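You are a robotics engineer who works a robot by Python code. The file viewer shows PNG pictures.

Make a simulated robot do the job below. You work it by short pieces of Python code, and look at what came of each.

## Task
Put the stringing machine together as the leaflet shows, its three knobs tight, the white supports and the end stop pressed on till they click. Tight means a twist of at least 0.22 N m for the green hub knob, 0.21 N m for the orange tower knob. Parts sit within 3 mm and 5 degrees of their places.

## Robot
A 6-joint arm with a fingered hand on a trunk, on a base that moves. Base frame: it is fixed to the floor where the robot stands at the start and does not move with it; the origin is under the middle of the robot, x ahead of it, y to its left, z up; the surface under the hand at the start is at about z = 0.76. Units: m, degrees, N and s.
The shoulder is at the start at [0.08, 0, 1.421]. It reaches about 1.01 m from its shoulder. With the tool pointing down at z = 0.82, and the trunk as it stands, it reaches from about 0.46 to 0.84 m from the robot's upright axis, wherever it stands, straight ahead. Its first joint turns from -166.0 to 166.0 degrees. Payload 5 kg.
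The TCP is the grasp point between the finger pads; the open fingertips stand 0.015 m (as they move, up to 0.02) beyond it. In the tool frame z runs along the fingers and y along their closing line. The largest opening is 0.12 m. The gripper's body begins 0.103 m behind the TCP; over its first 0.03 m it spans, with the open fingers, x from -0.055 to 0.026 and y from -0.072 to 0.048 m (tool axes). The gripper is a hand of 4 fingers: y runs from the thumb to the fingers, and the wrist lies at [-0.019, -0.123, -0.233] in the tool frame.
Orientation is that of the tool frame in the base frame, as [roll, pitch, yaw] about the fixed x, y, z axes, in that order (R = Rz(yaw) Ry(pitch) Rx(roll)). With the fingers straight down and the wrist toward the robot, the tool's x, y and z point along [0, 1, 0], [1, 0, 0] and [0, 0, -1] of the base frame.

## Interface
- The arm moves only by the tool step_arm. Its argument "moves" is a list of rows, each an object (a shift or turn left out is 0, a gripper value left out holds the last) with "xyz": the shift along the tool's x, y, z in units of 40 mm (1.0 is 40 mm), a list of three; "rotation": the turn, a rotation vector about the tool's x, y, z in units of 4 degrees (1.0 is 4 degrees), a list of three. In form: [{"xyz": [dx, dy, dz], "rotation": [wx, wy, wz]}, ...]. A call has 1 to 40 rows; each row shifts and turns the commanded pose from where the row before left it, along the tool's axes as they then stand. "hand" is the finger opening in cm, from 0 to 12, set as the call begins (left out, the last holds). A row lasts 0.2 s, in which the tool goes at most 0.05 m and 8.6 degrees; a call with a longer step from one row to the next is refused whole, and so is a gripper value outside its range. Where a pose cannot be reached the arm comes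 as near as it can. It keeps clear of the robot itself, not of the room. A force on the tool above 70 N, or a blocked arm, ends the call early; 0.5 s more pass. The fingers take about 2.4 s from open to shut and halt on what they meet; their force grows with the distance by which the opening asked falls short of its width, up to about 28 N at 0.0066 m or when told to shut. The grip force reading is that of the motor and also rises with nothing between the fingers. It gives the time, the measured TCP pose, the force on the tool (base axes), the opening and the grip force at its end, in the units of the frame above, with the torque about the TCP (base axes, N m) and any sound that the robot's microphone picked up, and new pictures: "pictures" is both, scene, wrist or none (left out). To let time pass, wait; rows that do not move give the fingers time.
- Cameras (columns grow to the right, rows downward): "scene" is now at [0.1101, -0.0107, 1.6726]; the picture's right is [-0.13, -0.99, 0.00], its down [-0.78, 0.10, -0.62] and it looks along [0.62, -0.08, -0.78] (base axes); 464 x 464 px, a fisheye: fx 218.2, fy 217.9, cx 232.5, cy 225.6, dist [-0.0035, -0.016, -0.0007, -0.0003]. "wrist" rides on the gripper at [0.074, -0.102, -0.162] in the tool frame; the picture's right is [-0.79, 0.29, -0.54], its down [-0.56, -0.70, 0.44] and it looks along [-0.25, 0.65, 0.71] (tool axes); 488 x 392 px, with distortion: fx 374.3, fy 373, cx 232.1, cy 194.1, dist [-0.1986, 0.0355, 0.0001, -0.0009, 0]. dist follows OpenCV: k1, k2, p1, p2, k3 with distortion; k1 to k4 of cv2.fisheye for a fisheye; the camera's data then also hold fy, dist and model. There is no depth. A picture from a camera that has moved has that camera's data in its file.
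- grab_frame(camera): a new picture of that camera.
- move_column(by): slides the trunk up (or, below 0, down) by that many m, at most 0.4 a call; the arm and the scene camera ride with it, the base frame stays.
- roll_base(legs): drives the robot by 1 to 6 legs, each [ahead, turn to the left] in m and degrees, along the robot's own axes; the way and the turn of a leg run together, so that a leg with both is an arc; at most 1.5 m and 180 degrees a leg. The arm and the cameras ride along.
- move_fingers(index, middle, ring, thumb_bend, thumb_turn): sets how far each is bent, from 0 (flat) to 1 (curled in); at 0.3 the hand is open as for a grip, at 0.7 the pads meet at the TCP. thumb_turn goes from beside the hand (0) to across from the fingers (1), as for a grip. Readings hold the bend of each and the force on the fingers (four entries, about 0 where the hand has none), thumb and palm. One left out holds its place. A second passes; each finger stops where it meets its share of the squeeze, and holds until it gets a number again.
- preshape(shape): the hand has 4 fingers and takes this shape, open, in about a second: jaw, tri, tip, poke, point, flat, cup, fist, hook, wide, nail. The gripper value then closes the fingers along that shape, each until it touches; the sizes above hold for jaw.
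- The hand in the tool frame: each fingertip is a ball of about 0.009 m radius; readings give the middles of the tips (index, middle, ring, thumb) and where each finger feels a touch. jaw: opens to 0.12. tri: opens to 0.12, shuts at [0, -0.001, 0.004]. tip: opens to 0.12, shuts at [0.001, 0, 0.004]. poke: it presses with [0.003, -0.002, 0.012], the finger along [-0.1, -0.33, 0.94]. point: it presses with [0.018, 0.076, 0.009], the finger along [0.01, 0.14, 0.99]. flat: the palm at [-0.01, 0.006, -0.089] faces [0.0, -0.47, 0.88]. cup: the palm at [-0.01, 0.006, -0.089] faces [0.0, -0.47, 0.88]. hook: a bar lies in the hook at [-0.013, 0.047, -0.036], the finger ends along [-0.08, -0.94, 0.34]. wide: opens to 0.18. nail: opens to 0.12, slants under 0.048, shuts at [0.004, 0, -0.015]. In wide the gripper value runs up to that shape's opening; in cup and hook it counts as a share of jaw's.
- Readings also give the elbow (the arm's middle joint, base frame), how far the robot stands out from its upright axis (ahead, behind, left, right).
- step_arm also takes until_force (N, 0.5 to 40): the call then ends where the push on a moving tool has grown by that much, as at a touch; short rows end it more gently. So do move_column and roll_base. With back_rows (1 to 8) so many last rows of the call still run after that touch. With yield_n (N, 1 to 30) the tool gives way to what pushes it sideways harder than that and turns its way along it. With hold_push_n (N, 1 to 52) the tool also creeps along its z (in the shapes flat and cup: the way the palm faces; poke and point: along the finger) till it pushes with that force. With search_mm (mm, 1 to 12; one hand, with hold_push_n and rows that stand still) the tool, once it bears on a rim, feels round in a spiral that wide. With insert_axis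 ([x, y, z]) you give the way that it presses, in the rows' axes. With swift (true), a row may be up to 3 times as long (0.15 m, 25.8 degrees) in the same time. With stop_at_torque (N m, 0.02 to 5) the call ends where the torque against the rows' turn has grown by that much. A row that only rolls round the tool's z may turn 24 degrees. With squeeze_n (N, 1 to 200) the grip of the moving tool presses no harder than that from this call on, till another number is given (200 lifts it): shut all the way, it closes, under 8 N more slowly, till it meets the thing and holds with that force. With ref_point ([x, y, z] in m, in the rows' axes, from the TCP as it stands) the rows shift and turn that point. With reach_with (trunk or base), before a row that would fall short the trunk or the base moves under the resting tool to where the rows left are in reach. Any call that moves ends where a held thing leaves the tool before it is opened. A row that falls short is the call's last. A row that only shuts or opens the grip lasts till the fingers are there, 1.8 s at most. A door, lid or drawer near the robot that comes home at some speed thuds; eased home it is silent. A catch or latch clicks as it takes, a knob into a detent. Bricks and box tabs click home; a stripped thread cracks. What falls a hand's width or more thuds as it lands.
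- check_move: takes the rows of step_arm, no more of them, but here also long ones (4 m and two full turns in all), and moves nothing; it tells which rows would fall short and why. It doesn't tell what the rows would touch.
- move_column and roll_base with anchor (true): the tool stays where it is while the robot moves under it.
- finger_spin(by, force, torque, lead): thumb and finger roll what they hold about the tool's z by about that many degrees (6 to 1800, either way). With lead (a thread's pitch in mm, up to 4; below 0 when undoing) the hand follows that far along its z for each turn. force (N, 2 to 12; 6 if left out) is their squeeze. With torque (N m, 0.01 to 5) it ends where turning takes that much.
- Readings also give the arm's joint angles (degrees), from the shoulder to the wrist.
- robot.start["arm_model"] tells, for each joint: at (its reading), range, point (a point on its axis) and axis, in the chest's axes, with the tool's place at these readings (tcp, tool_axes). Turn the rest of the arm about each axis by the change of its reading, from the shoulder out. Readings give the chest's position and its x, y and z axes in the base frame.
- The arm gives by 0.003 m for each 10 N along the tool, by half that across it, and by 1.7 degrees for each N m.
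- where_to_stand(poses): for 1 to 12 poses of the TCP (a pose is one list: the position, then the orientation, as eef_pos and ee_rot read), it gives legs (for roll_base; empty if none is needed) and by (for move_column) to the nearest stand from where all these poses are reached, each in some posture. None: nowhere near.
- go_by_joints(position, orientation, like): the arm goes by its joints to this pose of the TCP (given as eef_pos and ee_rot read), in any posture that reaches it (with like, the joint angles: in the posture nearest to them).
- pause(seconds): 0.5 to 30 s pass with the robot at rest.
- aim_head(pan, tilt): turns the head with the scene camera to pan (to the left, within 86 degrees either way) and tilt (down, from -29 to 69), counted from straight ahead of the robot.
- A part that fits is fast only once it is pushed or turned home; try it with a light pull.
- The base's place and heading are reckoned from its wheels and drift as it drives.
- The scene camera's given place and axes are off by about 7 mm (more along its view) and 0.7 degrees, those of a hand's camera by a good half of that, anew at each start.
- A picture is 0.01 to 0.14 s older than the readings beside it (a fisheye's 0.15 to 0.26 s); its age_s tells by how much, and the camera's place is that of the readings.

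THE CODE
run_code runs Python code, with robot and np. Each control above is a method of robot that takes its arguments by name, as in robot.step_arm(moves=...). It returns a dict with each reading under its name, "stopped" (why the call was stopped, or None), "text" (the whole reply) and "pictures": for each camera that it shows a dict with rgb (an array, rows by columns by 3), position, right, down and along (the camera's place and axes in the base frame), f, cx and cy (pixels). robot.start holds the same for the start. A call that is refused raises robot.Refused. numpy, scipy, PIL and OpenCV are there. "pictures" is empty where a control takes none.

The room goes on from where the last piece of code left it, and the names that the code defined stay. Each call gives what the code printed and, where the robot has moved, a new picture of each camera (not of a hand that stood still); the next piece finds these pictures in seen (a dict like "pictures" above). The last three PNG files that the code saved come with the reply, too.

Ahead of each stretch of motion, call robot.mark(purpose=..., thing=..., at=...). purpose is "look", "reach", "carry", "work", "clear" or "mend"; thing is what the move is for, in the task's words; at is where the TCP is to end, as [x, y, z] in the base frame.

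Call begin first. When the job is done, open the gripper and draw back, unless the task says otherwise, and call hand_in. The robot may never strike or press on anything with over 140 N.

Request:
begin()

```text
The code runs in /workdir/runs/start0.
t: 0.0
eef_pos: [0.7119, -0.0557, 1.0303]
ee_rot: [180.0, 0.0, 90.1]
wrist_force: [0.3, 0.0, 0.6]
wrist_torque: [0.0, -0.02, 0.01]
width: 0.1195
finger_force: 0.2
shape: jaw
bend: [0.3, 0.3, 0.3, 0.3, 0.97]
finger forces: [0.0, 0.0, 0.0, 0.0, 0.0, 0.1]
fingertips: [[0.0077, 0.0684, 0.0041], [-0.0138, 0.069, 0.0052], [-0.0365, 0.0694, 0.0008], [0.0, -0.069, 0.0018]]
joint angles: [8.4, 28.1, 0.0, 100.7, 5.0, -92.2, -6.5]
elbow: [0.3017, -0.03, 1.0804]
trunk travel left (down, up): [-0.7, 0.14]
robot x, y, heading: [0.0, -0.001, 0.1]
stands out: [0.804, 0.296, 0.338, 0.338]
chest position: [-0.0011, -0.0007, 1.42]
chest axes: [[1.0, 0.0, -0.0001], [0.0, 1.0, 0.0], [0.0001, 0.0, 1.0]]
head pan, tilt: [-7.6, 51.5]
at 0 s; pictures: scene, wrist
```

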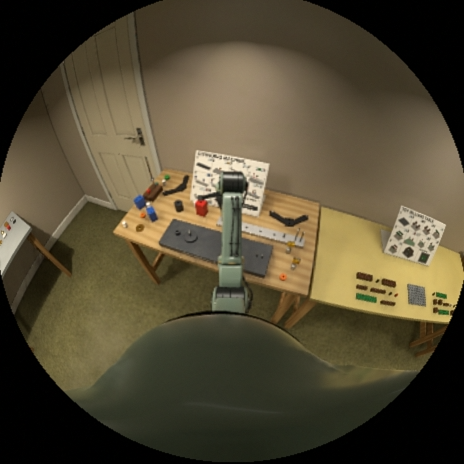

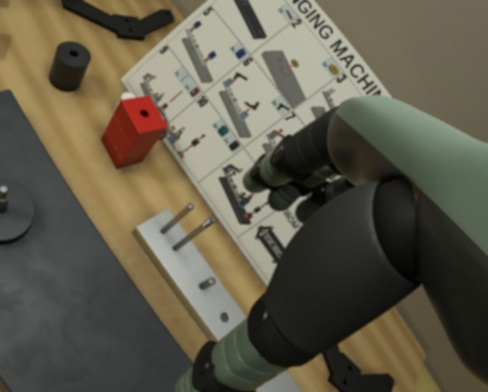

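```python
from PIL import Image
import cv2, os, json
print(os.getcwd())
S=robot.start
print({k:(v if k!='pictures' else None) for k,v in S.items() if k!='text'})
for c,p in S['pictures'].items():
    print(c,{k:v for k,v in p.items() if k!='rgb'})
def up(img,box,s,name):
    x0,y0,x1,y1=box
    im=cv2.resize(img[y0:y1,x0:x1],None,fx=s,fy=s,interpolation=cv2.INTER_CUBIC)
    Image.fromarray(im).save(name)
sc=S['pictures']['scene']['rgb']
up(sc,(105,135,335,310),6,'a.png')
up(S['pictures']['wrist']['rgb'],(0,0,488,392),3,'b.png')
```

```text
/workdir/runs/start0
{'stopped': None, 't': 0.0, 'eef_pos': [0.7119, -0.0557, 1.0303], 'ee_rot': [180.0, 0.0, 90.1], 'wrist_force': [0.3, 0.0, 0.6], 'wrist_torque': [0.0, -0.02, 0.01], 'width': 0.1195, 'finger_force': 0.2, 'shape': 'jaw', 'bend': [0.3, 0.3, 0.3, 0.3, 0.97], 'finger forces': [0.0, 0.0, 0.0, 0.0, 0.0, 0.1], 'fingertips': [[0.0077, 0.0684, 0.0041], [-0.0138, 0.069, 0.0052], [-0.0365, 0.0694, 0.0008], [0.0, -0.069, 0.0018]], 'joint angles': [8.4, 28.1, 0.0, 100.7, 5.0, -92.2, -6.5], 'elbow': [0.3017, -0.03, 1.0804], 'trunk travel left (down, up)': [-0.7, 0.14], 'robot x, y, heading': [0.0, -0.001, 0.1], 'stands out': [0.804, 0.296, 0.338, 0.338], 'chest position': [-0.0011, -0.0007, 1.42], 'chest axes': [[1.0, 0.0, -0.0001], [0.0, 1.0, 0.0], [0.0001, 0.0, 1.0]], 'head pan, tilt': [-7.6, 51.5], 'pictures': None, 'arm_model': {'at': [8.4, 28.13, 0.0, 100.74, 5.04, -92.16, -6.54], 'range': [[-164.0, 164.0], [-66.0, 124.0], [0.0, 0.0], [2.0, 147.0], [-164.0, 164.0], [-115.0, 115.0], [-172.0, 172.0]], 'point': [[0.0799, 0.0, 0.1051], [0.0799, 0.0, 0.0001], [0.1368, -0.0084, -0.1076], [0.3035, -0.033, -0.3407], [0.4113, -0.0489, -0.3026], [0.5893, -0.0752, -0.1575], [0.6315, -0.0752, -0.2134]], 'axis': [[0.0001, 0.0, -1.0], [-0.1462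, -0.9893, 0.0], [0.0, 0.0, 0.0], [-0.1462, -0.9893, 0.0], [0.7702, -0.1138, 0.6276], [-0.091, -0.9935, -0.0684], [0.6018, -0.0001, -0.7986]], 'slides': [False, False, False, False, False, False, False], 'tcp': [0.7123, -0.0558, -0.3905], 'tool_axes': [[0.0001, 1.0, -0.0001], [1.0, -0.0001, 0.0], [0.0, -0.0001, -1.0]]}}
scene {'position': array([ 0.1101, -0.0107,  1.6726]), 'right': array([-0.1318, -0.9913,  0.    ]), 'down': array([-0.7756,  0.1031, -0.6227]), 'along': array([ 0.6173, -0.082 , -0.7825]), 'f': 218.2, 'cx': 232.5, 'cy': 225.6, 'fy': 217.9, 'dist': array([-0.0035, -0.016 , -0.0007, -0.0003]), 'model': 'fisheye', 'age_s': 0.202}
wrist {'position': array([0.6096, 0.0191, 1.1917]), 'right': array([ 0.2902, -0.7887,  0.542 ]), 'down': array([-0.6991, -0.5614, -0.4427]), 'along': array([ 0.6535, -0.2505, -0.7144]), 'f': 374.3, 'cx': 232.1, 'cy': 194.1, 'fy': 373.0, 'dist': array([-1.986e-01,  3.550e-02,  1.000e-04, -9.000e-04,  0.000e+00]), 'model': 'radial', 'age_s': 0.044}
at 0 s; pictures: a.png, b.png
```

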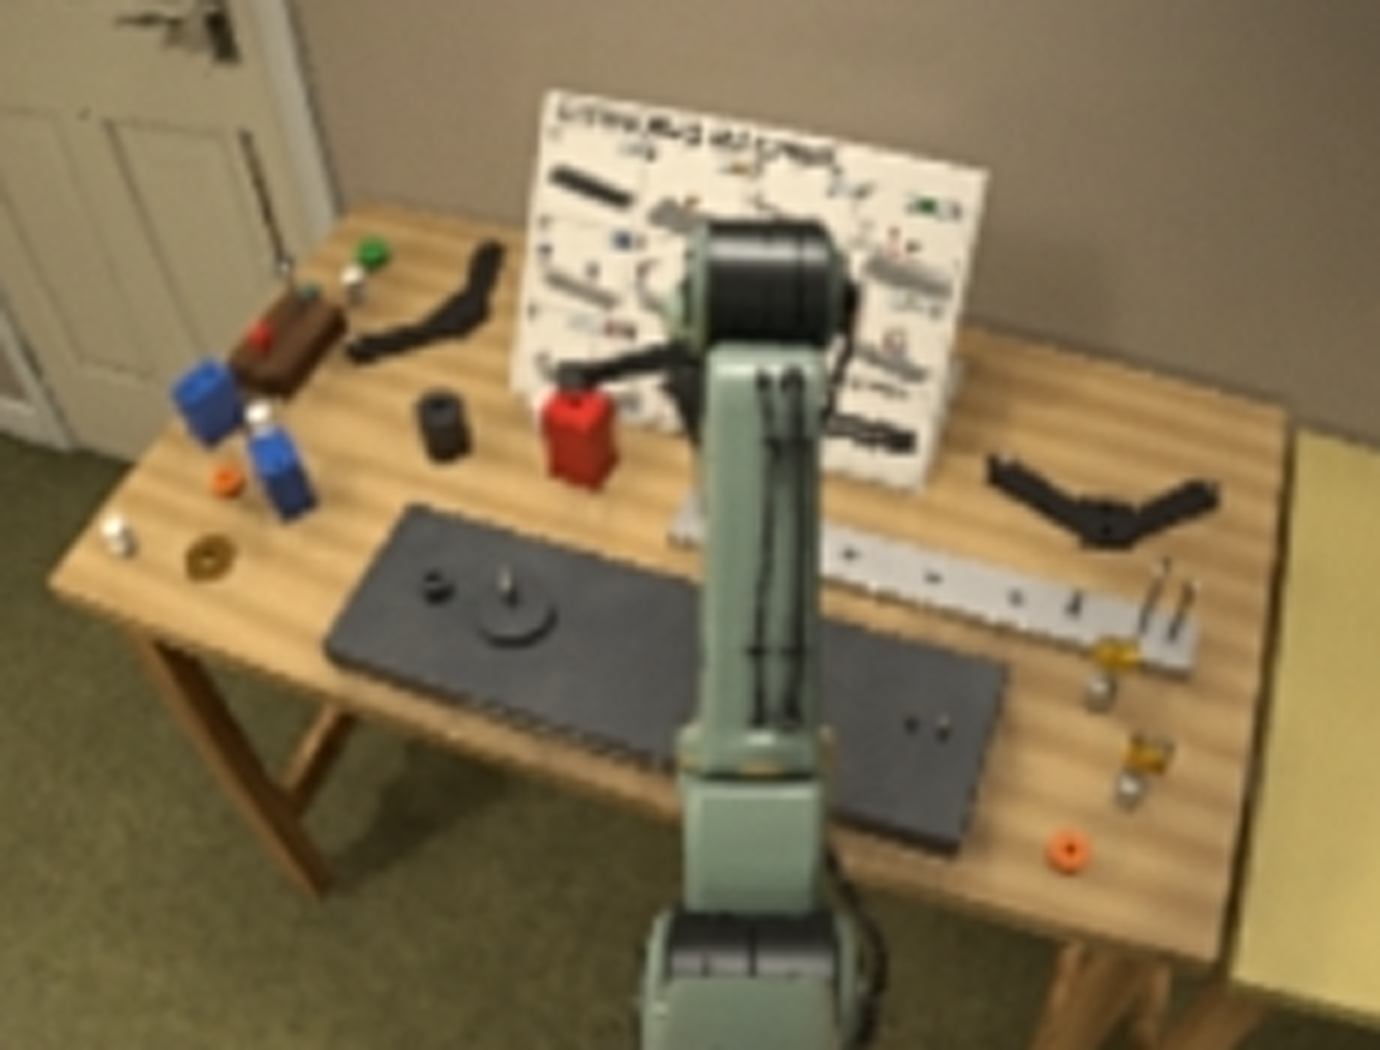

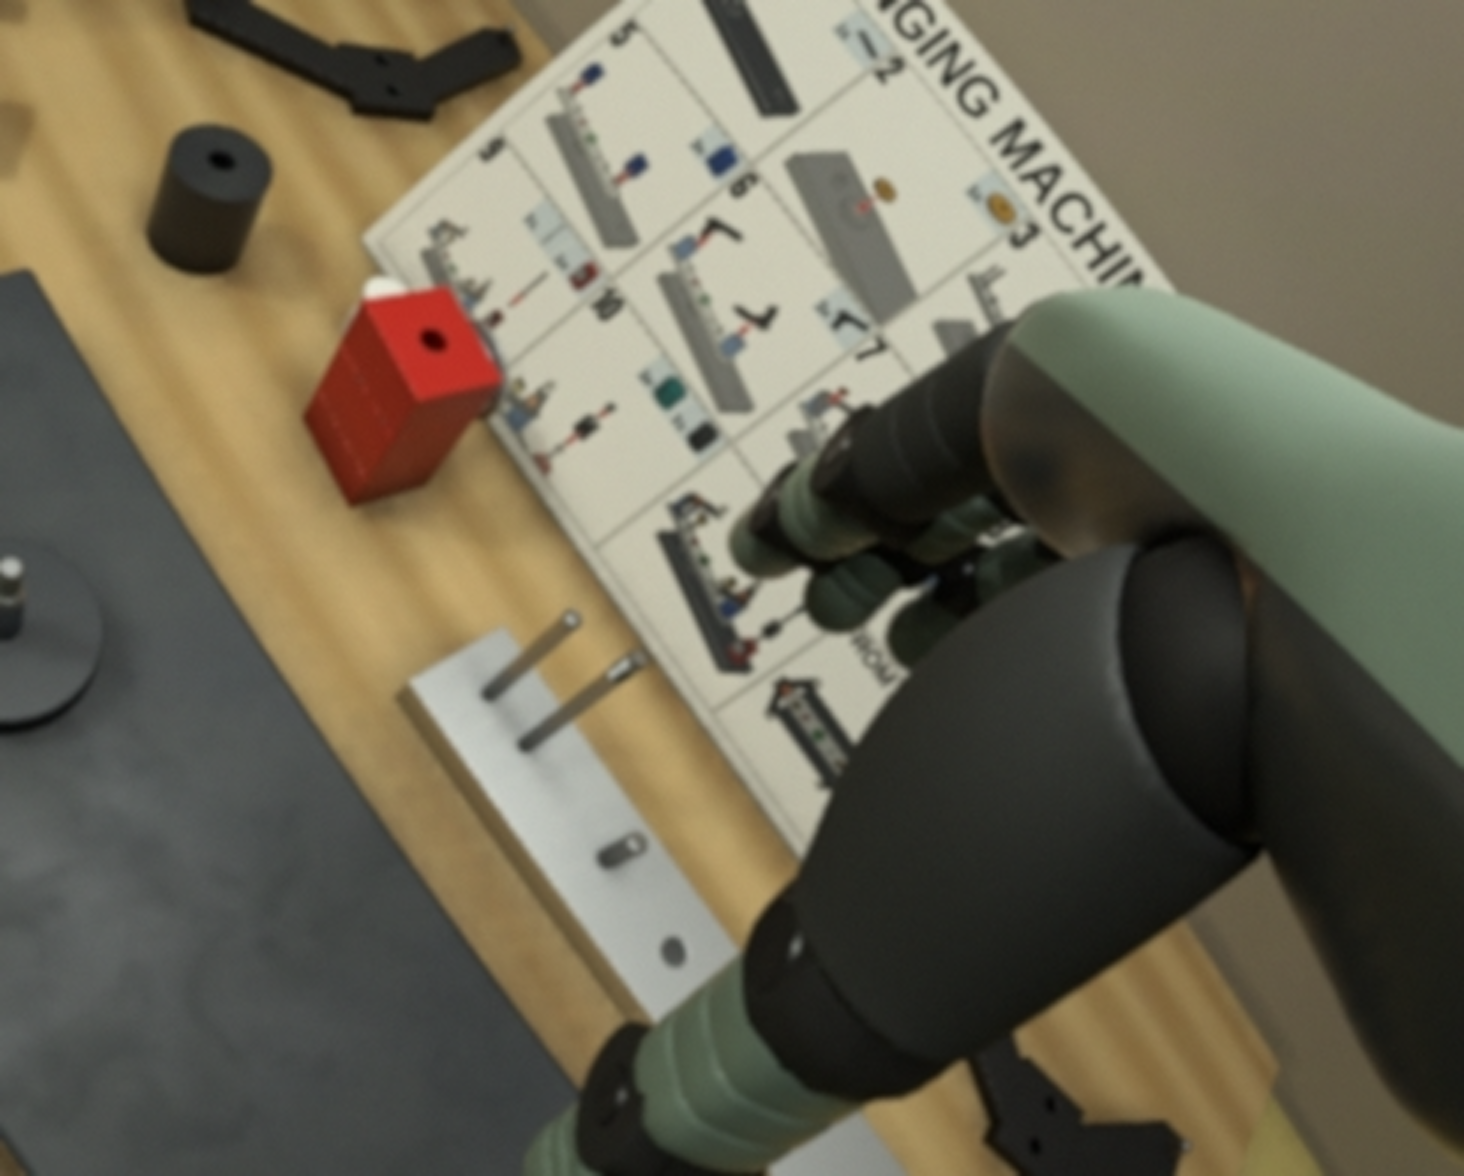

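```python
from scipy.spatial.transform import Rotation as Rot
from PIL import ImageDraw
def camR(p): return np.stack([p['right'],p['down'],p['along']],1)
def proj(p,P):
    P=np.asarray(P,float); sh=P.shape[:-1]
    Q=(P.reshape(-1,3)-p['position'])@camR(p)
    d=p['dist']
    if p['model']=='fisheye':
        r=np.hypot(Q[:,0],Q[:,1])+1e-12; th=np.arctan2(r,Q[:,2])
        td=th*(1+d[0]*th**2+d[1]*th**4+d[2]*th**6+d[3]*th**8)
        x=Q[:,0]/r*td; y=Q[:,1]/r*td
    else:
        z=np.where(Q[:,2]>1e-4,Q[:,2],np.nan)
        a=Q[:,0]/z;b=Q[:,1]/z;r2=a*a+b*b
        r2=np.where(r2<1.6,r2,np.nan)
        k=1+d[0]*r2+d[1]*r2**2+d[4]*r2**3
        x=a*k+2*d[2]*a*b+d[3]*(r2+2*a*a); y=b*k+d[2]*(r2+2*b*b)+2*d[3]*a*b
    return np.stack([p['f']*x+p['cx'],p['fy']*y+p['cy']],1).reshape(sh+(2,))
def ray(p,uv):
    uv=np.asarray(uv,float).reshape(-1,1,2)
    K=np.array([[p['f'],0,p['cx']],[0,p['fy'],p['cy']],[0,0,1]])
    if p['model']=='fisheye':
        n=cv2.fisheye.undistortPoints(uv,K,np.array(p['dist'],float))
    else:
        n=cv2.undistortPointsIter(uv,K,np.array(p['dist'],float),None,None,(cv2.TERM_CRITERIA_COUNT,50,0))
    n=n.reshape(-1,2); v=np.c_[n,np.ones(len(n))]@camR(p).T
    v/=np.linalg.norm(v,axis=1,keepdims=True)
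    return v[0] if len(v)==1 else v
def onz(p,uv,z):
    v=np.atleast_2d(ray(p,uv)); t=(z-p['position'][2])/v[:,2]
    o=p['position']+v*t[:,None]
    return o[0] if len(o)==1 else o
def warp(p,P,interp=cv2.INTER_CUBIC):
    uv=np.nan_to_num(proj(p,P),nan=-99).astype(np.float32)
    return cv2.remap(p['rgb'],uv[...,0],uv[...,1],interp)
def ortho(p,xr,yr,z,res,name=None,grid=0.05):
    # picture: up=+x, left=+y
    xs=np.arange(xr[1],xr[0],-res); ys=np.arange(yr[1],yr[0],-res)
    X,Y=np.meshgrid(xs,ys,indexing='ij')
    im=warp(p,np.stack([X,Y,np.full_like(X,z)],-1))
    I=Image.fromarray(im); D=ImageDraw.Draw(I,'RGBA')
    if grid:
        for x in np.arange(np.ceil(xr[0]/grid)*grid,xr[1],grid):
            r=(xr[1]-x)/res; D.line([(0,r),(im.shape[1],r)],fill=(0,255,255,70)); D.text((2,r),'%.3f'%x,fill=(0,255,255,255))
        for y in np.arange(np.ceil(yr[0]/grid)*grid,yr[1],grid):
            c=(yr[1]-y)/res; D.line([(c,0),(c,im.shape[0])],fill=(0,255,255,70)); D.text((c+2,2),'%.3f'%y,fill=(0,255,255,255))
    if name: I.save(name)
    return I
P0=S['pictures']
ortho(P0['scene'],(0.35,1.1),(-0.6,0.6),0.76,0.0008,'a.png')
ortho(P0['wrist'],(0.5,1.1),(-0.45,0.4),0.76,0.0006,'b.png')
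```

```text
at 0 s; pictures: a.png, b.png
```

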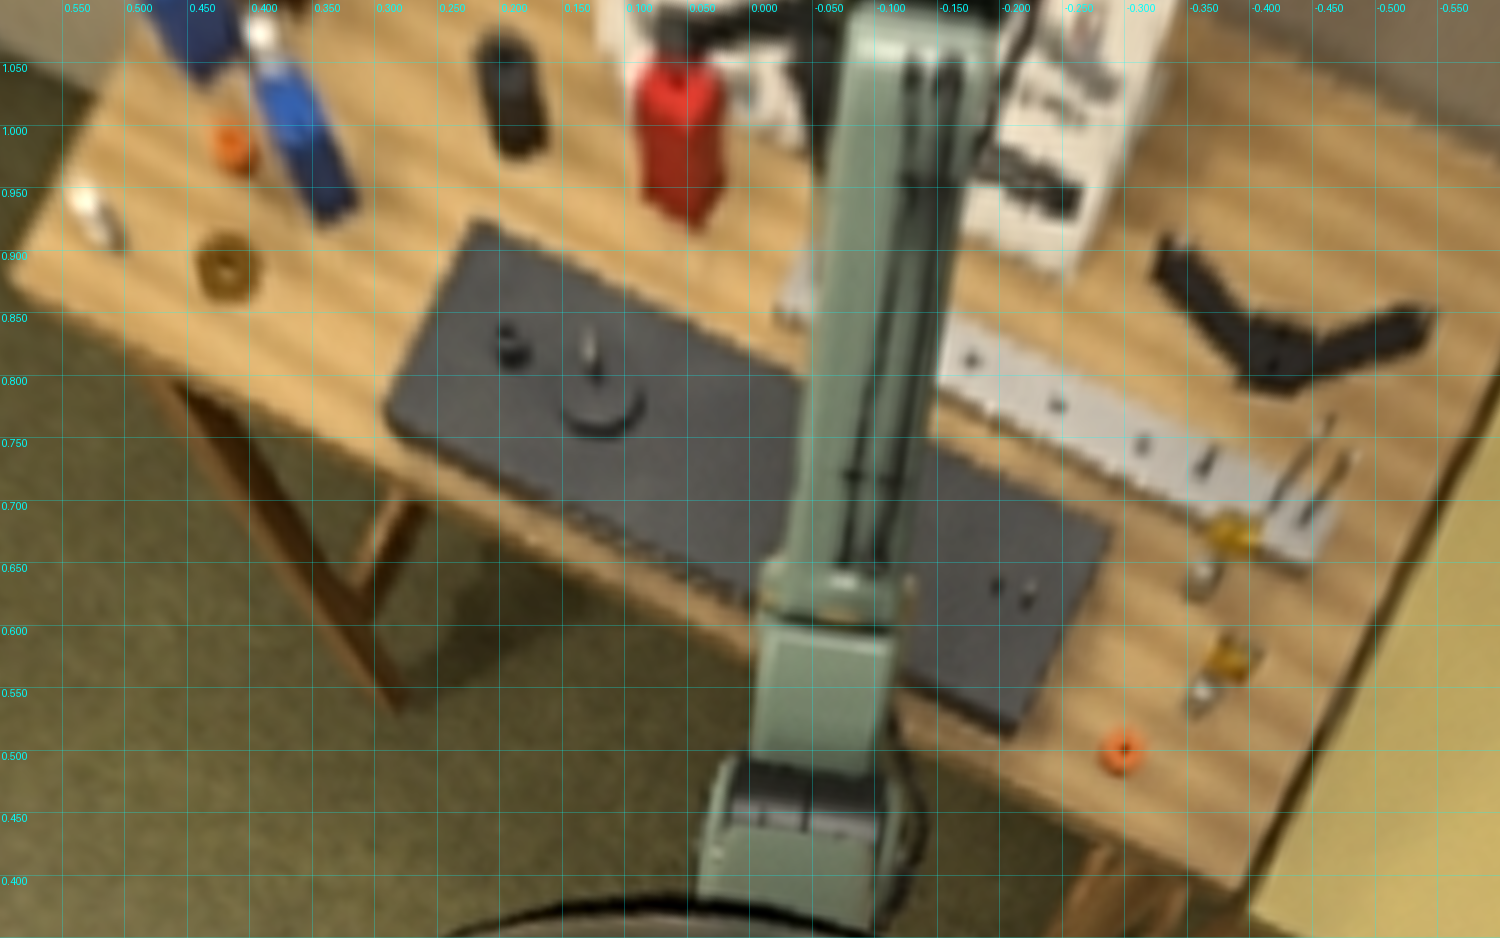

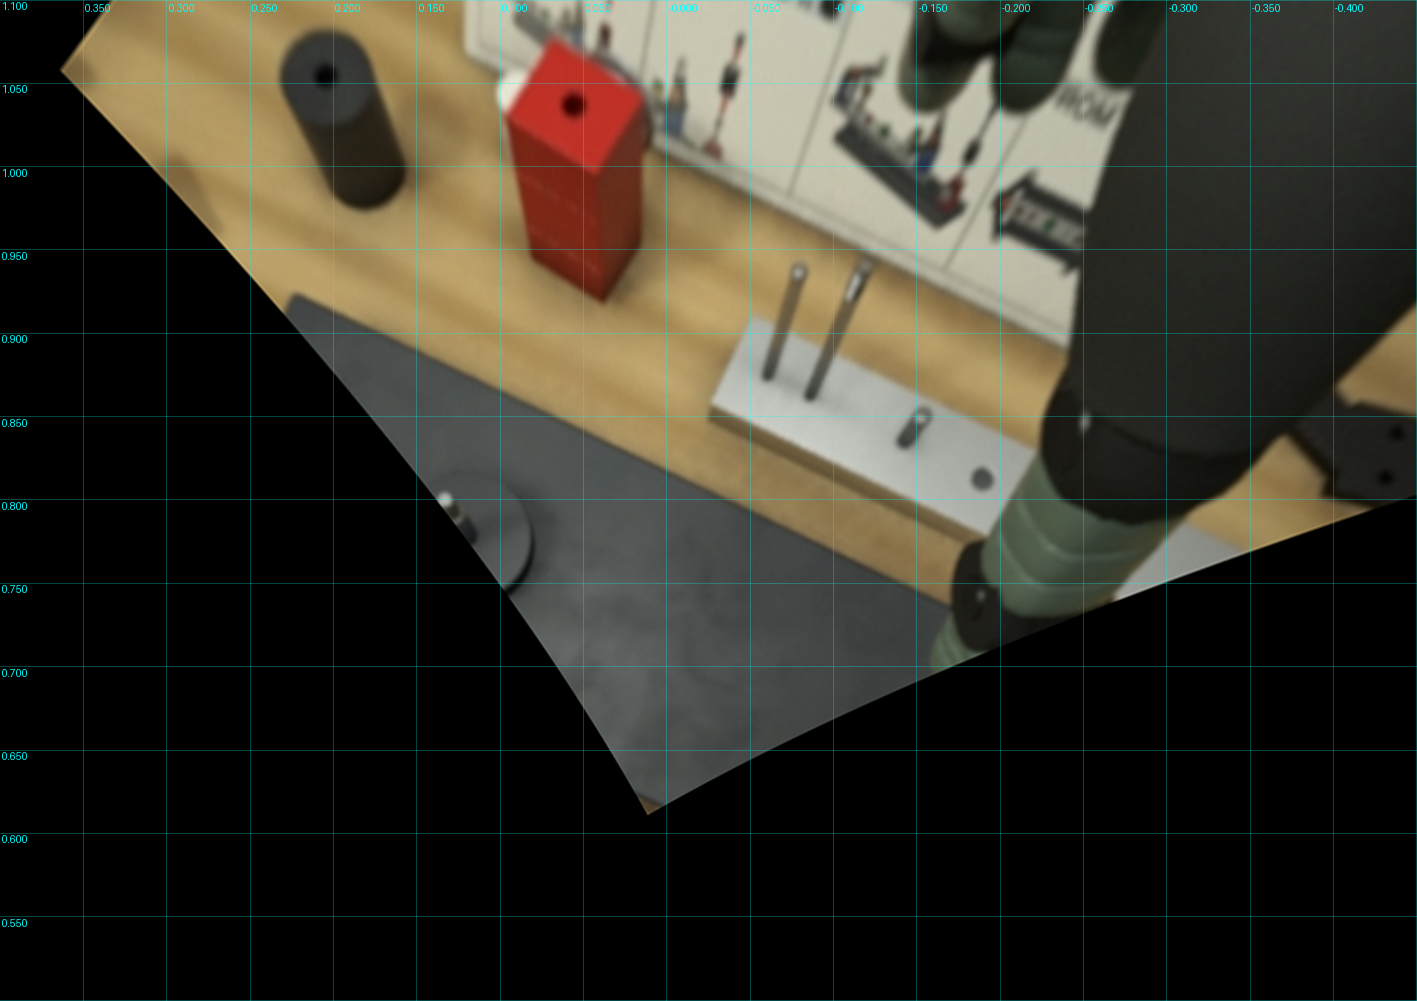

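```python
def tri(obs):
    A=np.zeros((3,3));b=np.zeros(3)
    for p,uv in obs:
        v=ray(p,uv);M=np.eye(3)-np.outer(v,v);A+=M;b+=M@p['position']
    X=np.linalg.solve(A,b)
    return X,[np.round(proj(p,X)-np.array(uv),1).tolist() for p,uv in obs]
def s6(x,y): return (105+(x+.5)/6-.5,135+(y+.5)/6-.5)
def w3(x,y): return ((x+.5)/3-.5,(y+.5)/3-.5)
sc=P0['scene'];wr=P0['wrist']
print('BL',tri([(sc,s6(512,385)),(wr,w3(362,238))]))
print('blue5',tri([(sc,s6(624,240)),(wr,w3(720,158))]))
print('washer',tri([(sc,s6(740,168)),(wr,w3(1001,208))]))
print('redtop',tri([(sc,s6(578,403)),(wr,w3(433,340))]))
print('weight top',tri([(sc,s6(440,403)),(wr,w3(222,160))]))
print('hub top',tri([(sc,s6(504,570)),(wr,w3(10,570))]))
print('plate corner',tri([(sc,s6(412,507)),(wr,w3(28,270))]))
print('BR',onz(sc,s6(922,490),0.765))
```

```text
BL (array([1.08040035, 0.12306485, 0.74957651]), [[-0.0, 0.1], [0.2, -0.1]])
blue5 (array([ 1.06712336, -0.00472675,  0.93185252]), [[-0.2, -0.0], [0.3, 0.5]])
washer (array([ 1.0724802 , -0.11283626,  0.99837561]), [[-0.2, -0.1], [0.2, 1.0]])
redtop (array([1.10285579, 0.06092815, 0.69278425]), [[-0.1, -0.1], [0.1, 0.5]])
weight top (array([1.00825345, 0.1850029 , 0.80552135]), [[-0.0, 0.0], [0.1, -0.0]])
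hub top (array([0.76208559, 0.11287189, 0.84814396]), [[0.7, 0.3], [-1.9, -3.2]])
plate corner (array([0.9127407 , 0.21607177, 0.77149567]), [[-0.2, -0.3], [-0.2, 1.6]])
BR [ 0.87294806 -0.25579486  0.765     ]
at 0 s; pictures: none, as the robot has not moved
```

```python
from scipy.optimize import least_squares
def leafpts(q):
    cx,cy,yaw,tilt,W,H=q
    n=np.array([np.cos(yaw),np.sin(yaw),0]);l=np.array([-np.sin(yaw),np.cos(yaw),0])
    upv=n*np.sin(tilt)+np.array([0,0,1])*np.cos(tilt)
    c=np.array([cx,cy,0.763])
    return c,l,upv,np.array([c+l*W/2,c-l*W/2,c+l*W/2+upv*H,c-l*W/2+upv*H])
ob=np.array([s6(512,385),s6(922,490),s6(550,90),s6(987,172)])
r=least_squares(lambda q:np.r_[(proj(sc,leafpts(q)[3])-ob).ravel(),0.3*(proj(wr,leafpts(q)[3][0])-w3(362,238))],[0.97,-0.07,-0.45,0.5,0.43,0.3])
print(r.x,np.degrees(r.x[2:4]),r.fun.round(1)); LQ=r.x
def leafview(p,q,name=None,res=0.0003,box=None):
    c,l,upv,_=leafpts(q);W,H=q[4:]
    if box is None: box=(-0.02,W+0.02,-0.02,H+0.02)
    a=np.arange(box[0],box[1],res);b=np.arange(box[2],box[3],res)
    B,A=np.meshgrid(b,a,indexing='ij')
    P=c+l*W/2+upv*H-A[...,None]*l-B[...,None]*upv
    im=warp(p,P,cv2.INTER_LANCZOS4)
    if name: Image.fromarray(im).save(name)
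    return im
def avg(cam,n=8):
    ps=[]
    for i in range(n):
        g=robot.grab_frame(camera=cam)
        ps.append(g['pictures'][cam])
    p=dict(ps[-1]);p['rgb']=np.clip(np.mean([q['rgb'].astype(float) for q in ps],0)+.5,0,255).astype(np.uint8)
    return p
w=avg('wrist',4)
leafview(w,LQ,'a.png')
print(np.abs(w['rgb'].astype(float)-wr['rgb']).mean())
```

```text
[ 0.97079605 -0.06757047 -0.46838767  0.52541471  0.42112393  0.29848689] [-26.83663653  30.10404557] [ 0.1  0.1 -0.2 -0.1 -0.1  0.   0.2  0.  -0.  -0.1]
2.4497915969666555
at 0 s; pictures: a.png
```

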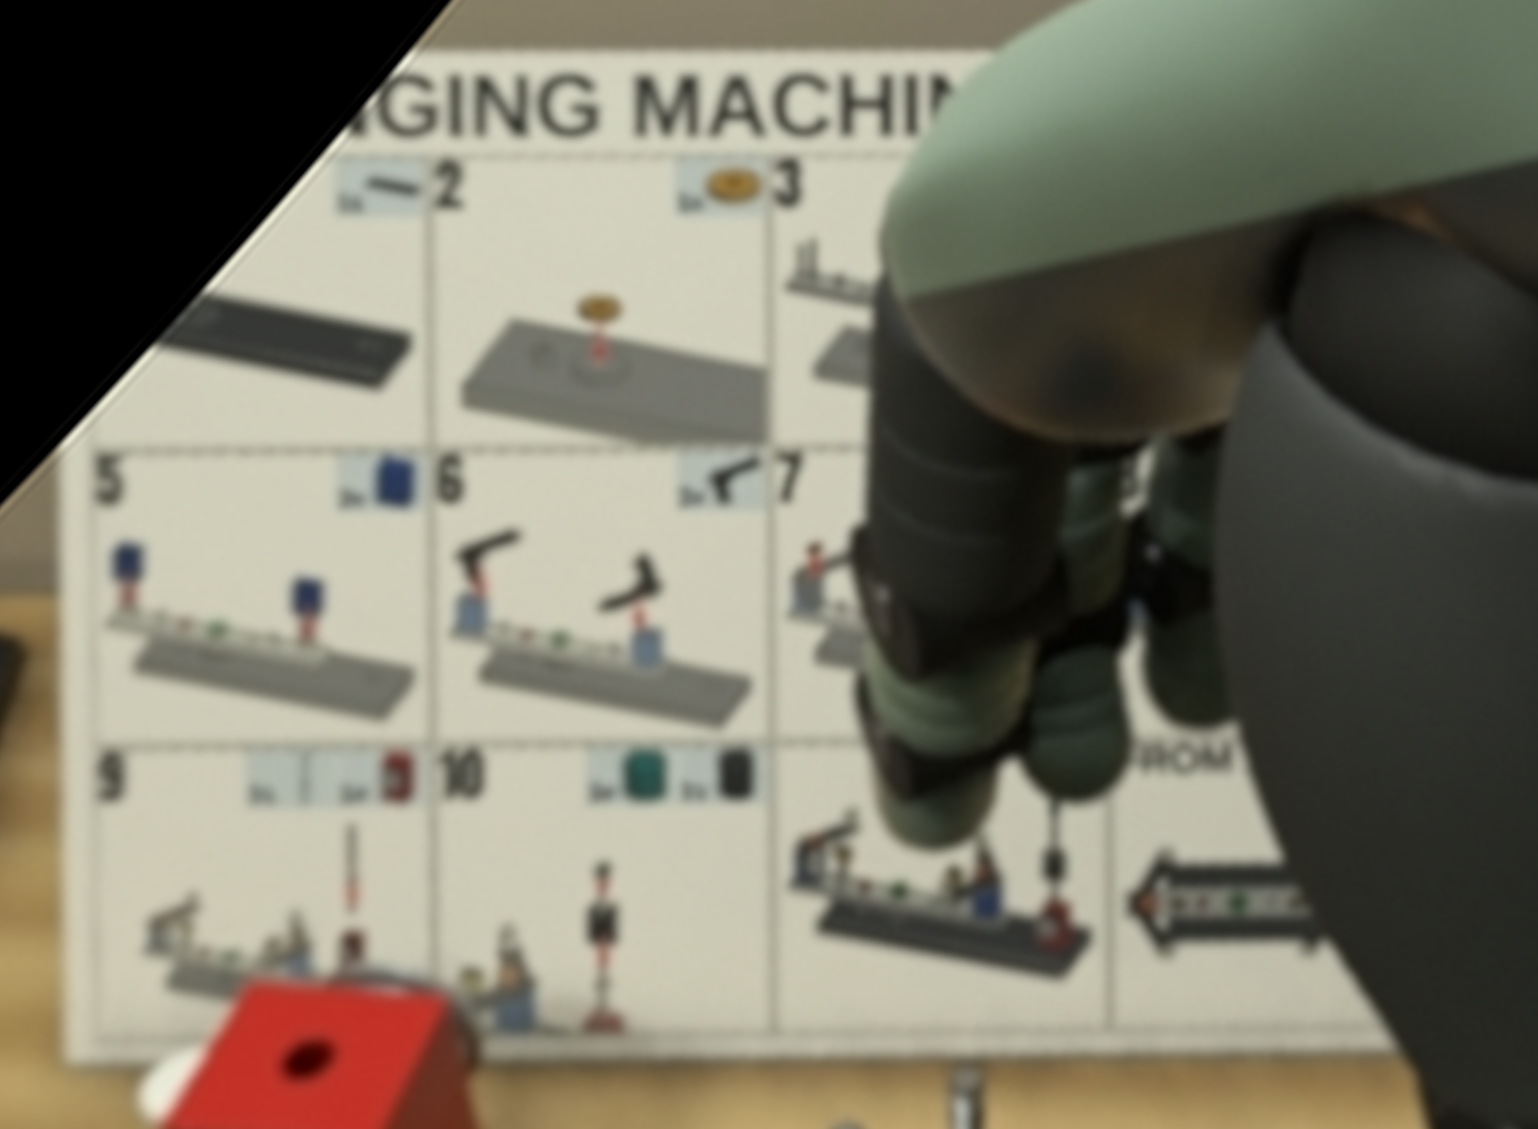

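```python
import time
s=avg('scene',8)
TH=np.radians(-26.6); N_=np.array([np.cos(TH),np.sin(TH),0]); L_=np.array([-np.sin(TH),np.cos(TH),0])
def T(P): P=np.asarray(P); return np.round([P@N_,P@L_,P[2]],3)
for n,xy,z in [('washer',(210,558),.763),('white1',(120,548),.76),('orange1',(227,485),.775),('blueA',(293,505),.76),('blueB',(215,432),.76),('green',(372,257),.775),('holder',(287,345),.78),('Varm1',(455,318),.77),('weight',(447,445),.76),('red',(585,468),.76),('Varm2',(1107,522),.77),('clamp1',(1100,695),.76),('clamp2',(1128,795),.76),('orange2',(1068,853),.775),('bar mid',(933,577),.772),('hub',(512,605),.79),('tensioner pins',(928,728),.785),('tableFL',(52,583),.76),('tableFR',(1218,952),.76),('tableBL',(365,203),.76),('tableBR',(1287,412),.76)]:
    print(n,T(onz(sc,s6(*xy),z)))
up(s['rgb'],(108,155,200,240),14,'a.png')
up(s['rgb'],(235,195,325,290),12,'b.png')
up(s['rgb'],(0,0,464,464),3,'c.png')
```

```text
washer [0.603 0.766 0.763]
white1 [0.582 0.871 0.76 ]
orange1 [0.679 0.793 0.775]
blueA [0.689 0.723 0.76 ]
blueB [0.747 0.862 0.76 ]
green [1.028 0.831 0.775]
holder [0.866 0.841 0.78 ]
Varm1 [0.967 0.688 0.77 ]
weight [0.807 0.612 0.76 ]
red [0.823 0.47  0.76 ]
Varm2 [ 0.91  -0.011  0.77 ]
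clamp1 [ 0.73  -0.039  0.76 ]
clamp2 [ 0.643 -0.079  0.76 ]
orange2 [ 0.57  -0.041  0.775]
bar mid [0.795 0.127 0.772]
hub [0.637 0.452 0.79 ]
tensioner pins [0.639 0.091 0.785]
tableFL [0.52  0.918 0.76 ]
tableFR [ 0.528 -0.176  0.76 ]
tableBL [1.134 0.911 0.76 ]
tableBR [ 1.133 -0.174  0.76 ]
at 0 s; pictures: a.png, b.png, c.png
```

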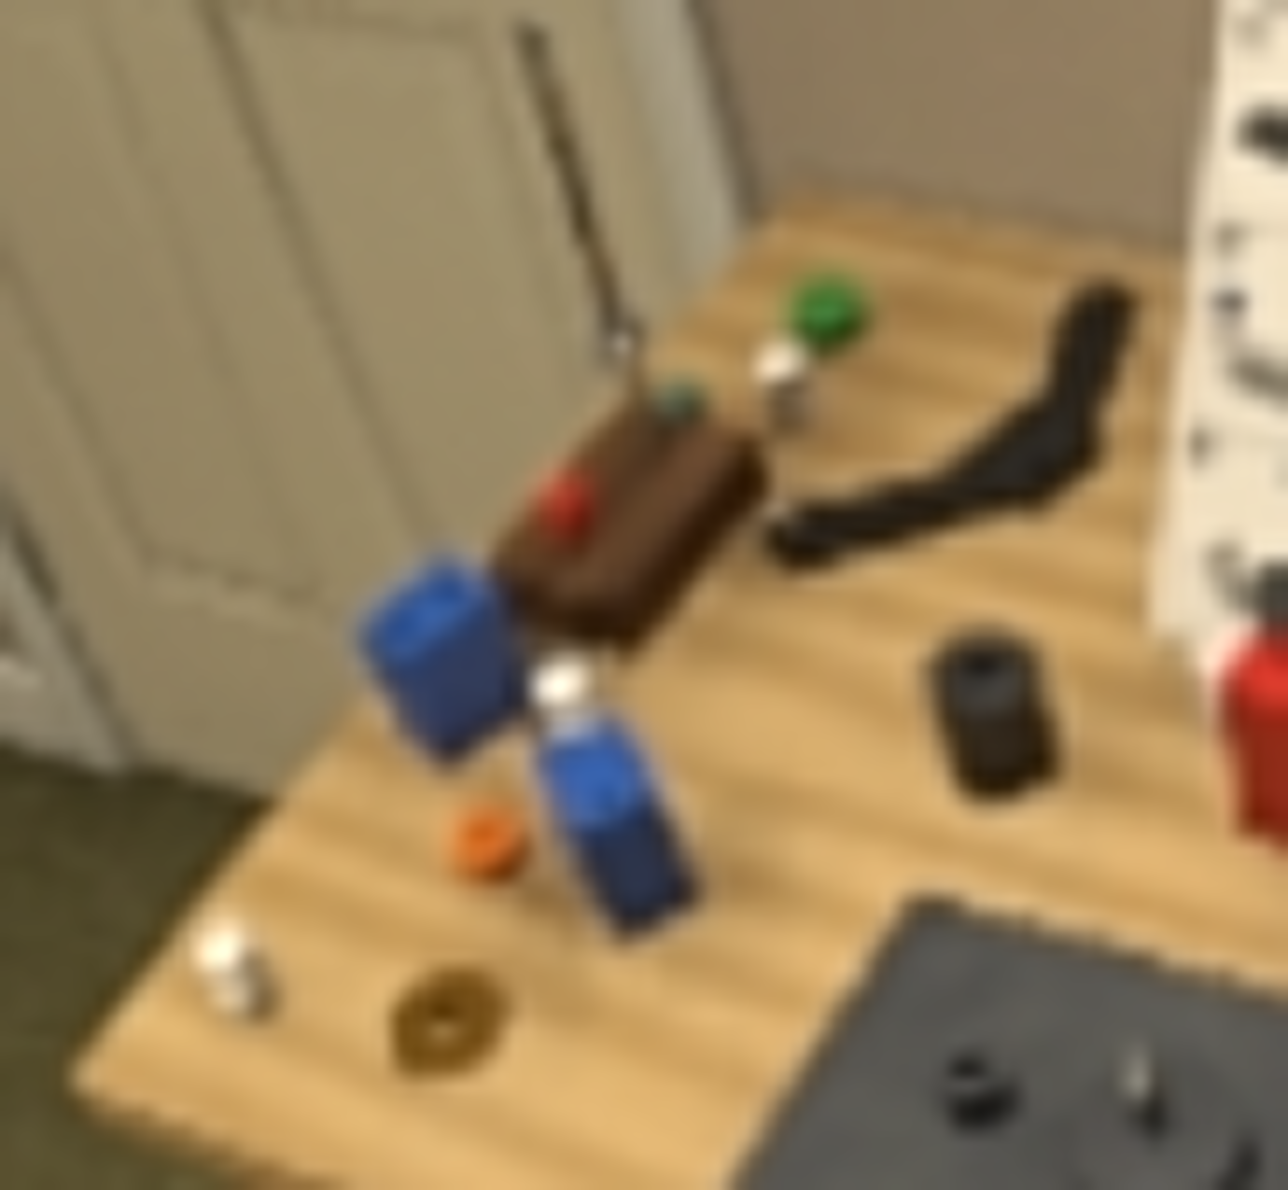

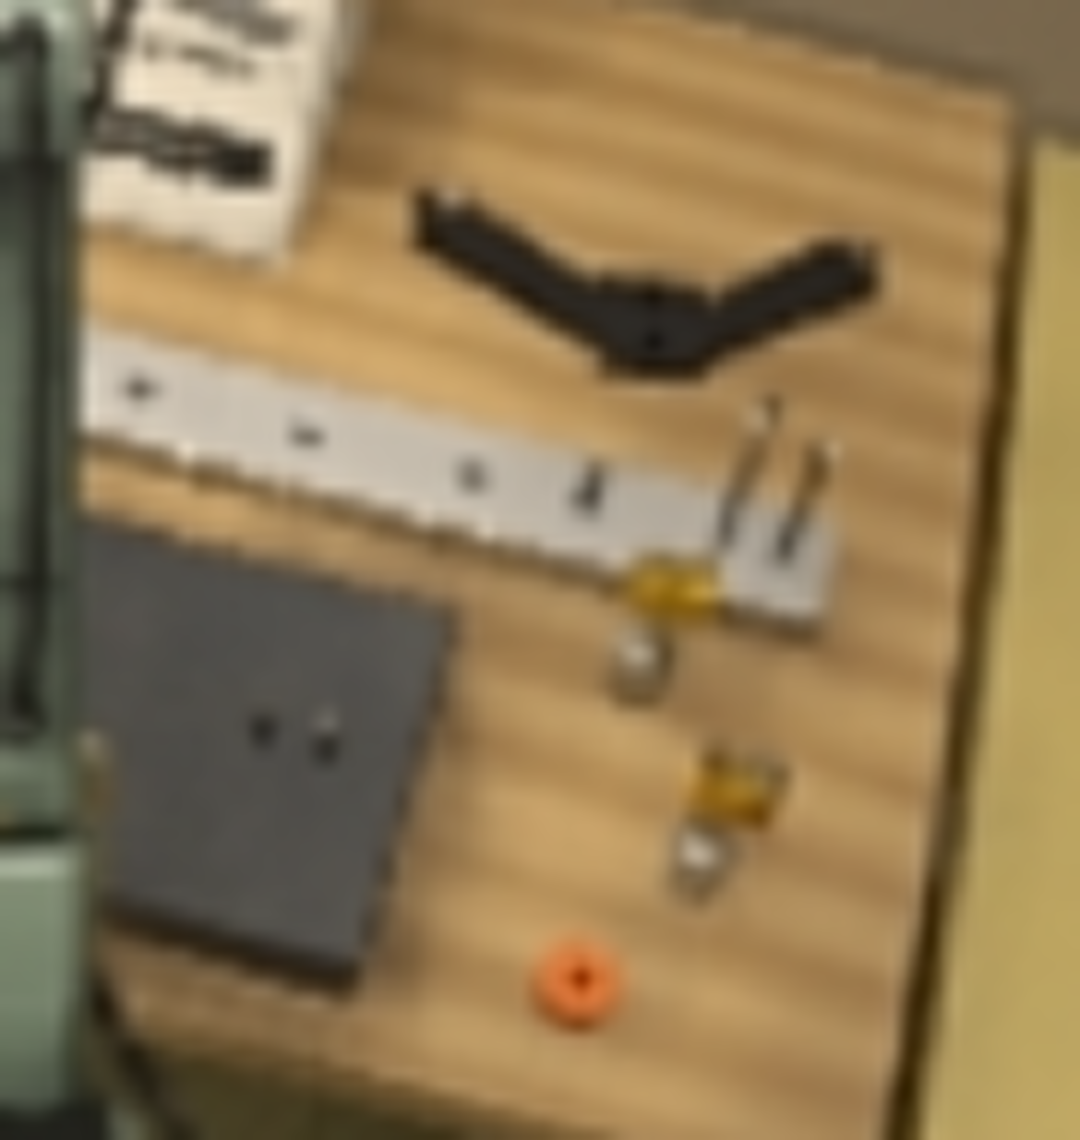

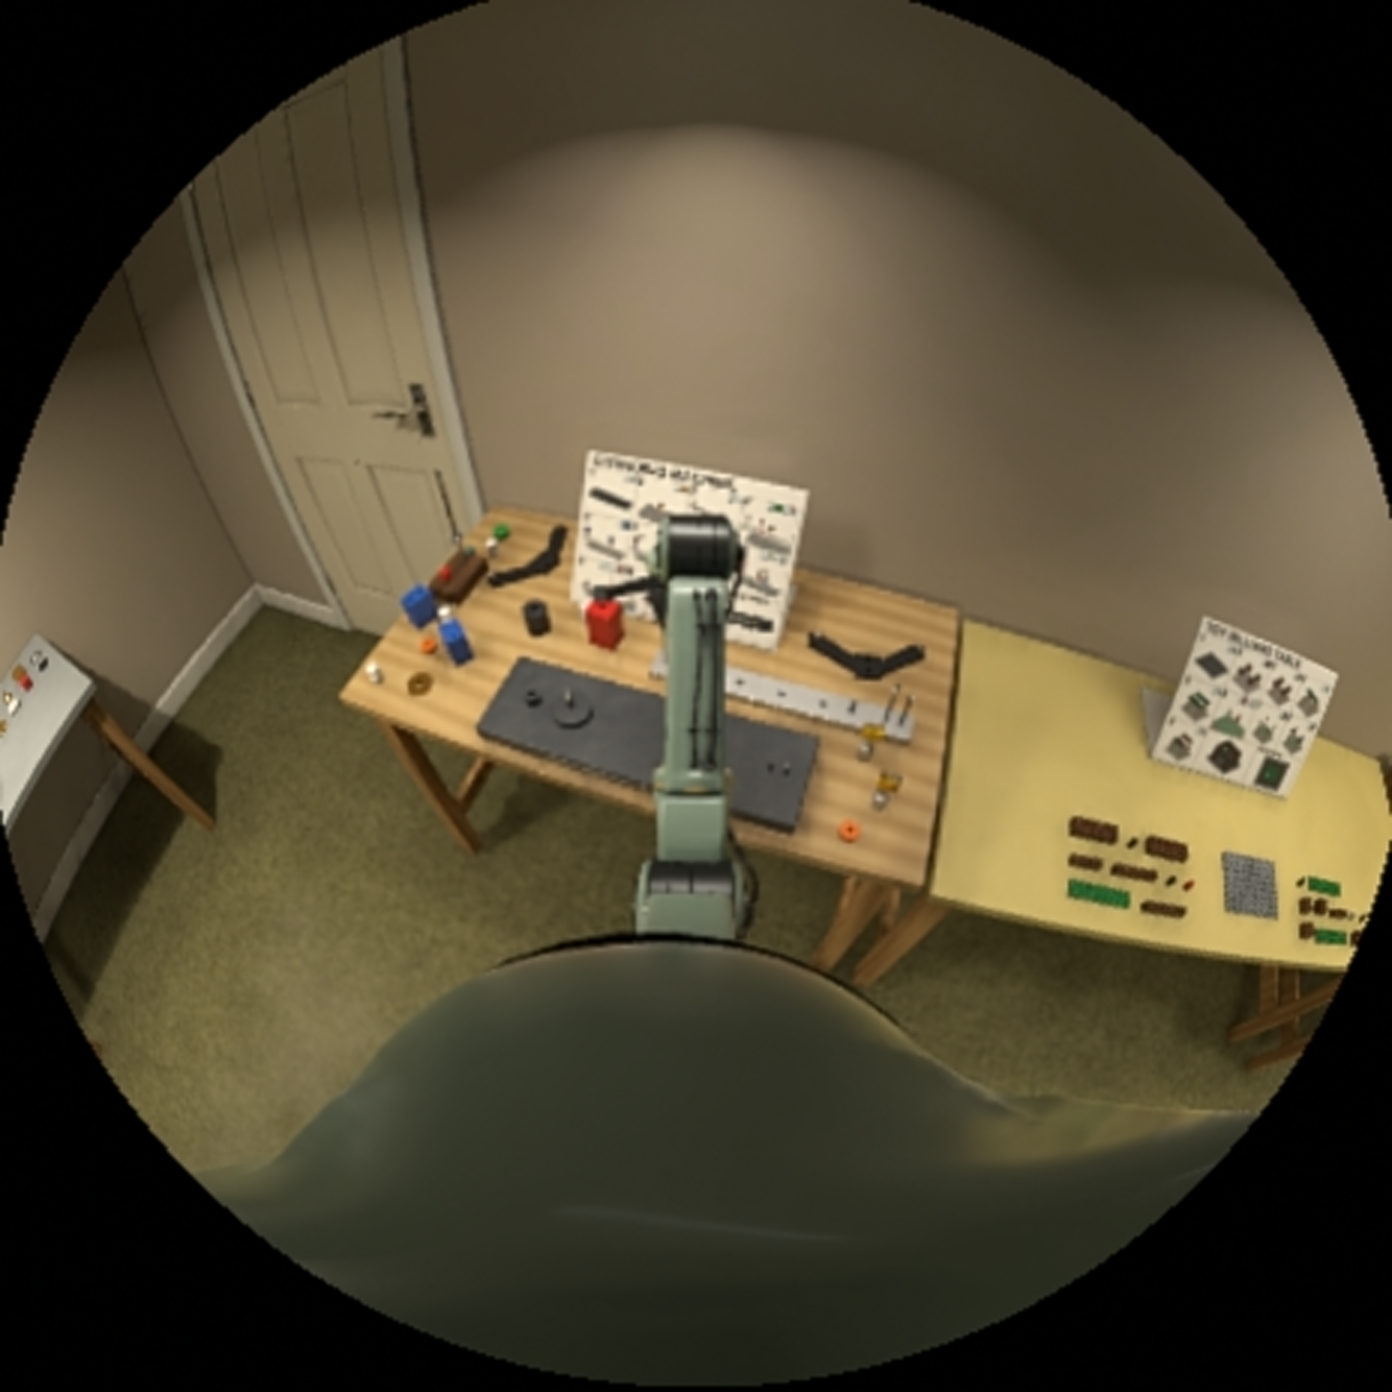

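```python
AM=S['arm_model']
JI=[0,1,3,4,5,6]
AX=np.array(AM['axis'])[JI];AX/=np.linalg.norm(AX,axis=1,keepdims=True);PT=np.array(AM['point'])[JI];Q0=np.array(AM['at'])[JI];RG=np.array(AM['range'])[JI]
TCP0=np.array(AM['tcp']);R0=np.array(AM['tool_axes']).T
def fk(q,full=False):
    R=np.eye(3);t=np.zeros(3);pts=[];axs=[]
    for i in range(6):
        pts.append(R@PT[i]+t);axs.append(R@AX[i])
        Ri=cv2.Rodrigues(AX[i]*np.radians(q[i]-Q0[i]))[0]
        t=t+R@(PT[i]-Ri@PT[i]);R=R@Ri
    if full: return R@TCP0+t,R@R0,np.array(pts),np.array(axs)
    return R@TCP0+t,R@R0
def ik(p,R,q0=None,it=60):
    q=np.array(Q0 if q0 is None else q0,float)
    for k in range(it):
        pp,RR,pts,axs=fk(q,True)
        e=np.r_[p-pp,0.3*cv2.Rodrigues(R@RR.T)[0].ravel()]
        if np.linalg.norm(e)<2e-5: break
        J=np.vstack([np.cross(axs,pp-pts).T,0.3*axs.T])
        dq=J.T@np.linalg.solve(J@J.T+1e-4*np.eye(6),e)
        dq=np.degrees(dq); m=np.abs(dq).max()
        if m>20:dq*=20/m
        q=np.clip(q+dq,RG[:,0],RG[:,1])
    return q,np.linalg.norm(e)
def Rz(a): return Rot.from_euler('z',a,degrees=True).as_matrix()
def down(h): # tool down, tool y along heading h
    return Rot.from_euler('xyz',[180,0,90+h],degrees=True).as_matrix()
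for cz in (1.42,1.32,1.22):
  for z in (0.78,0.92,1.05):
    ok=[]
    for r_ in np.arange(0.3,1.0,0.02):
        q,e=ik(np.array([r_,0,z-cz]),down(0))
        if e<1e-3: ok.append((r_,fk(q,True)[2][2]+[0,0,cz],q))
    if ok: print(cz,z,'%.2f..%.2f'%(ok[0][0],ok[-1][0]),'elbow',ok[0][1].round(2),ok[-1][1].round(2),ok[0][2].round(0),ok[-1][2].round(0))
for cz in (1.42,1.3):
  for r_ in (0.45,0.55,0.65,0.75,0.85):
    res=[]
    for sg in (1,-1):
        q=None;last=None
        for h in range(0,181,5):
            q,e=ik(np.array([r_,0,0.82-cz]),down(sg*h),q)
            if e>1e-3:break
            last=sg*h
        res.append(last)
    print(cz,r_,res)
```

```text
1.42 0.78 0.30..0.82 elbow [-0.15  0.05  1.09] [ 0.38 -0.01  1.14] [ 11. -41. 125.   9. -48. -15.] [  2.  42.  32.   2. -37.  -3.]
1.42 0.92 0.34..0.90 elbow [-0.11  0.03  1.06] [ 0.45 -0.01  1.24] [  8. -33. 146.   5. -76.  -8.] [  2.  58.  24.   1. -45.  -2.]
1.42 1.05 0.48..0.94 elbow [ 0.14 -0.    1.02] [ 0.48 -0.01  1.33] [   4.    4.  144.    3. -111.   -2.] [  2.  71.  18.   1. -52.  -2.]
1.32 0.78 0.30..0.88 elbow [-0.16  0.05  0.99] [ 0.43 -0.01  1.11] [ 11. -42. 142.   8. -64. -12.] [  2.  53.  28.   1. -44.  -2.]
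1.32 0.92 0.46..0.92 elbow [ 0.1  -0.    0.91] [ 0.46 -0.01  1.16] [   4.   -3.  145.    3. -104.   -3.] [  2.  61.  35.   1. -59.  -2.]
1.32 1.05 0.66..0.94 elbow [ 0.34 -0.01  1.  ] [ 0.48 -0.01  1.23] [   2.   34.  117.    2. -114.   -1.] [  2.  72.  33.   1. -68.  -2.]
1.22 0.78 0.42..0.92 elbow [0.02 0.01 0.82] [ 0.46 -0.01  1.07] [  5. -14. 146.   3. -95.  -4.] [  2.  63.  24.   1. -50.  -2.]
1.22 0.92 0.62..0.94 elbow [ 0.3  -0.01  0.87] [ 0.48 -0.01  1.12] [   3.   27.  124.    2. -114.   -1.] [  2.  71.  31.   1. -65.  -2.]
1.22 1.05 0.76..0.94 elbow [ 0.43 -0.01  1.01] [ 0.49 -0.01  1.19] [   2.   54.   96.    1. -112.   -1.] [  2.  80.  32.   1. -75.  -1.]
1.42 0.45 [100, -95]
1.42 0.55 [115, -105]
1.42 0.65 [120, -135]
1.42 0.75 [65, -85]
1.42 0.85 [10, -30]
1.3 0.45 [65, -65]
1.3 0.55 [80, -75]
1.3 0.65 [100, -90]
1.3 0.75 [95, -110]
1.3 0.85 [45, -65]
at 0 s; pictures: none, as the robot has not moved
```

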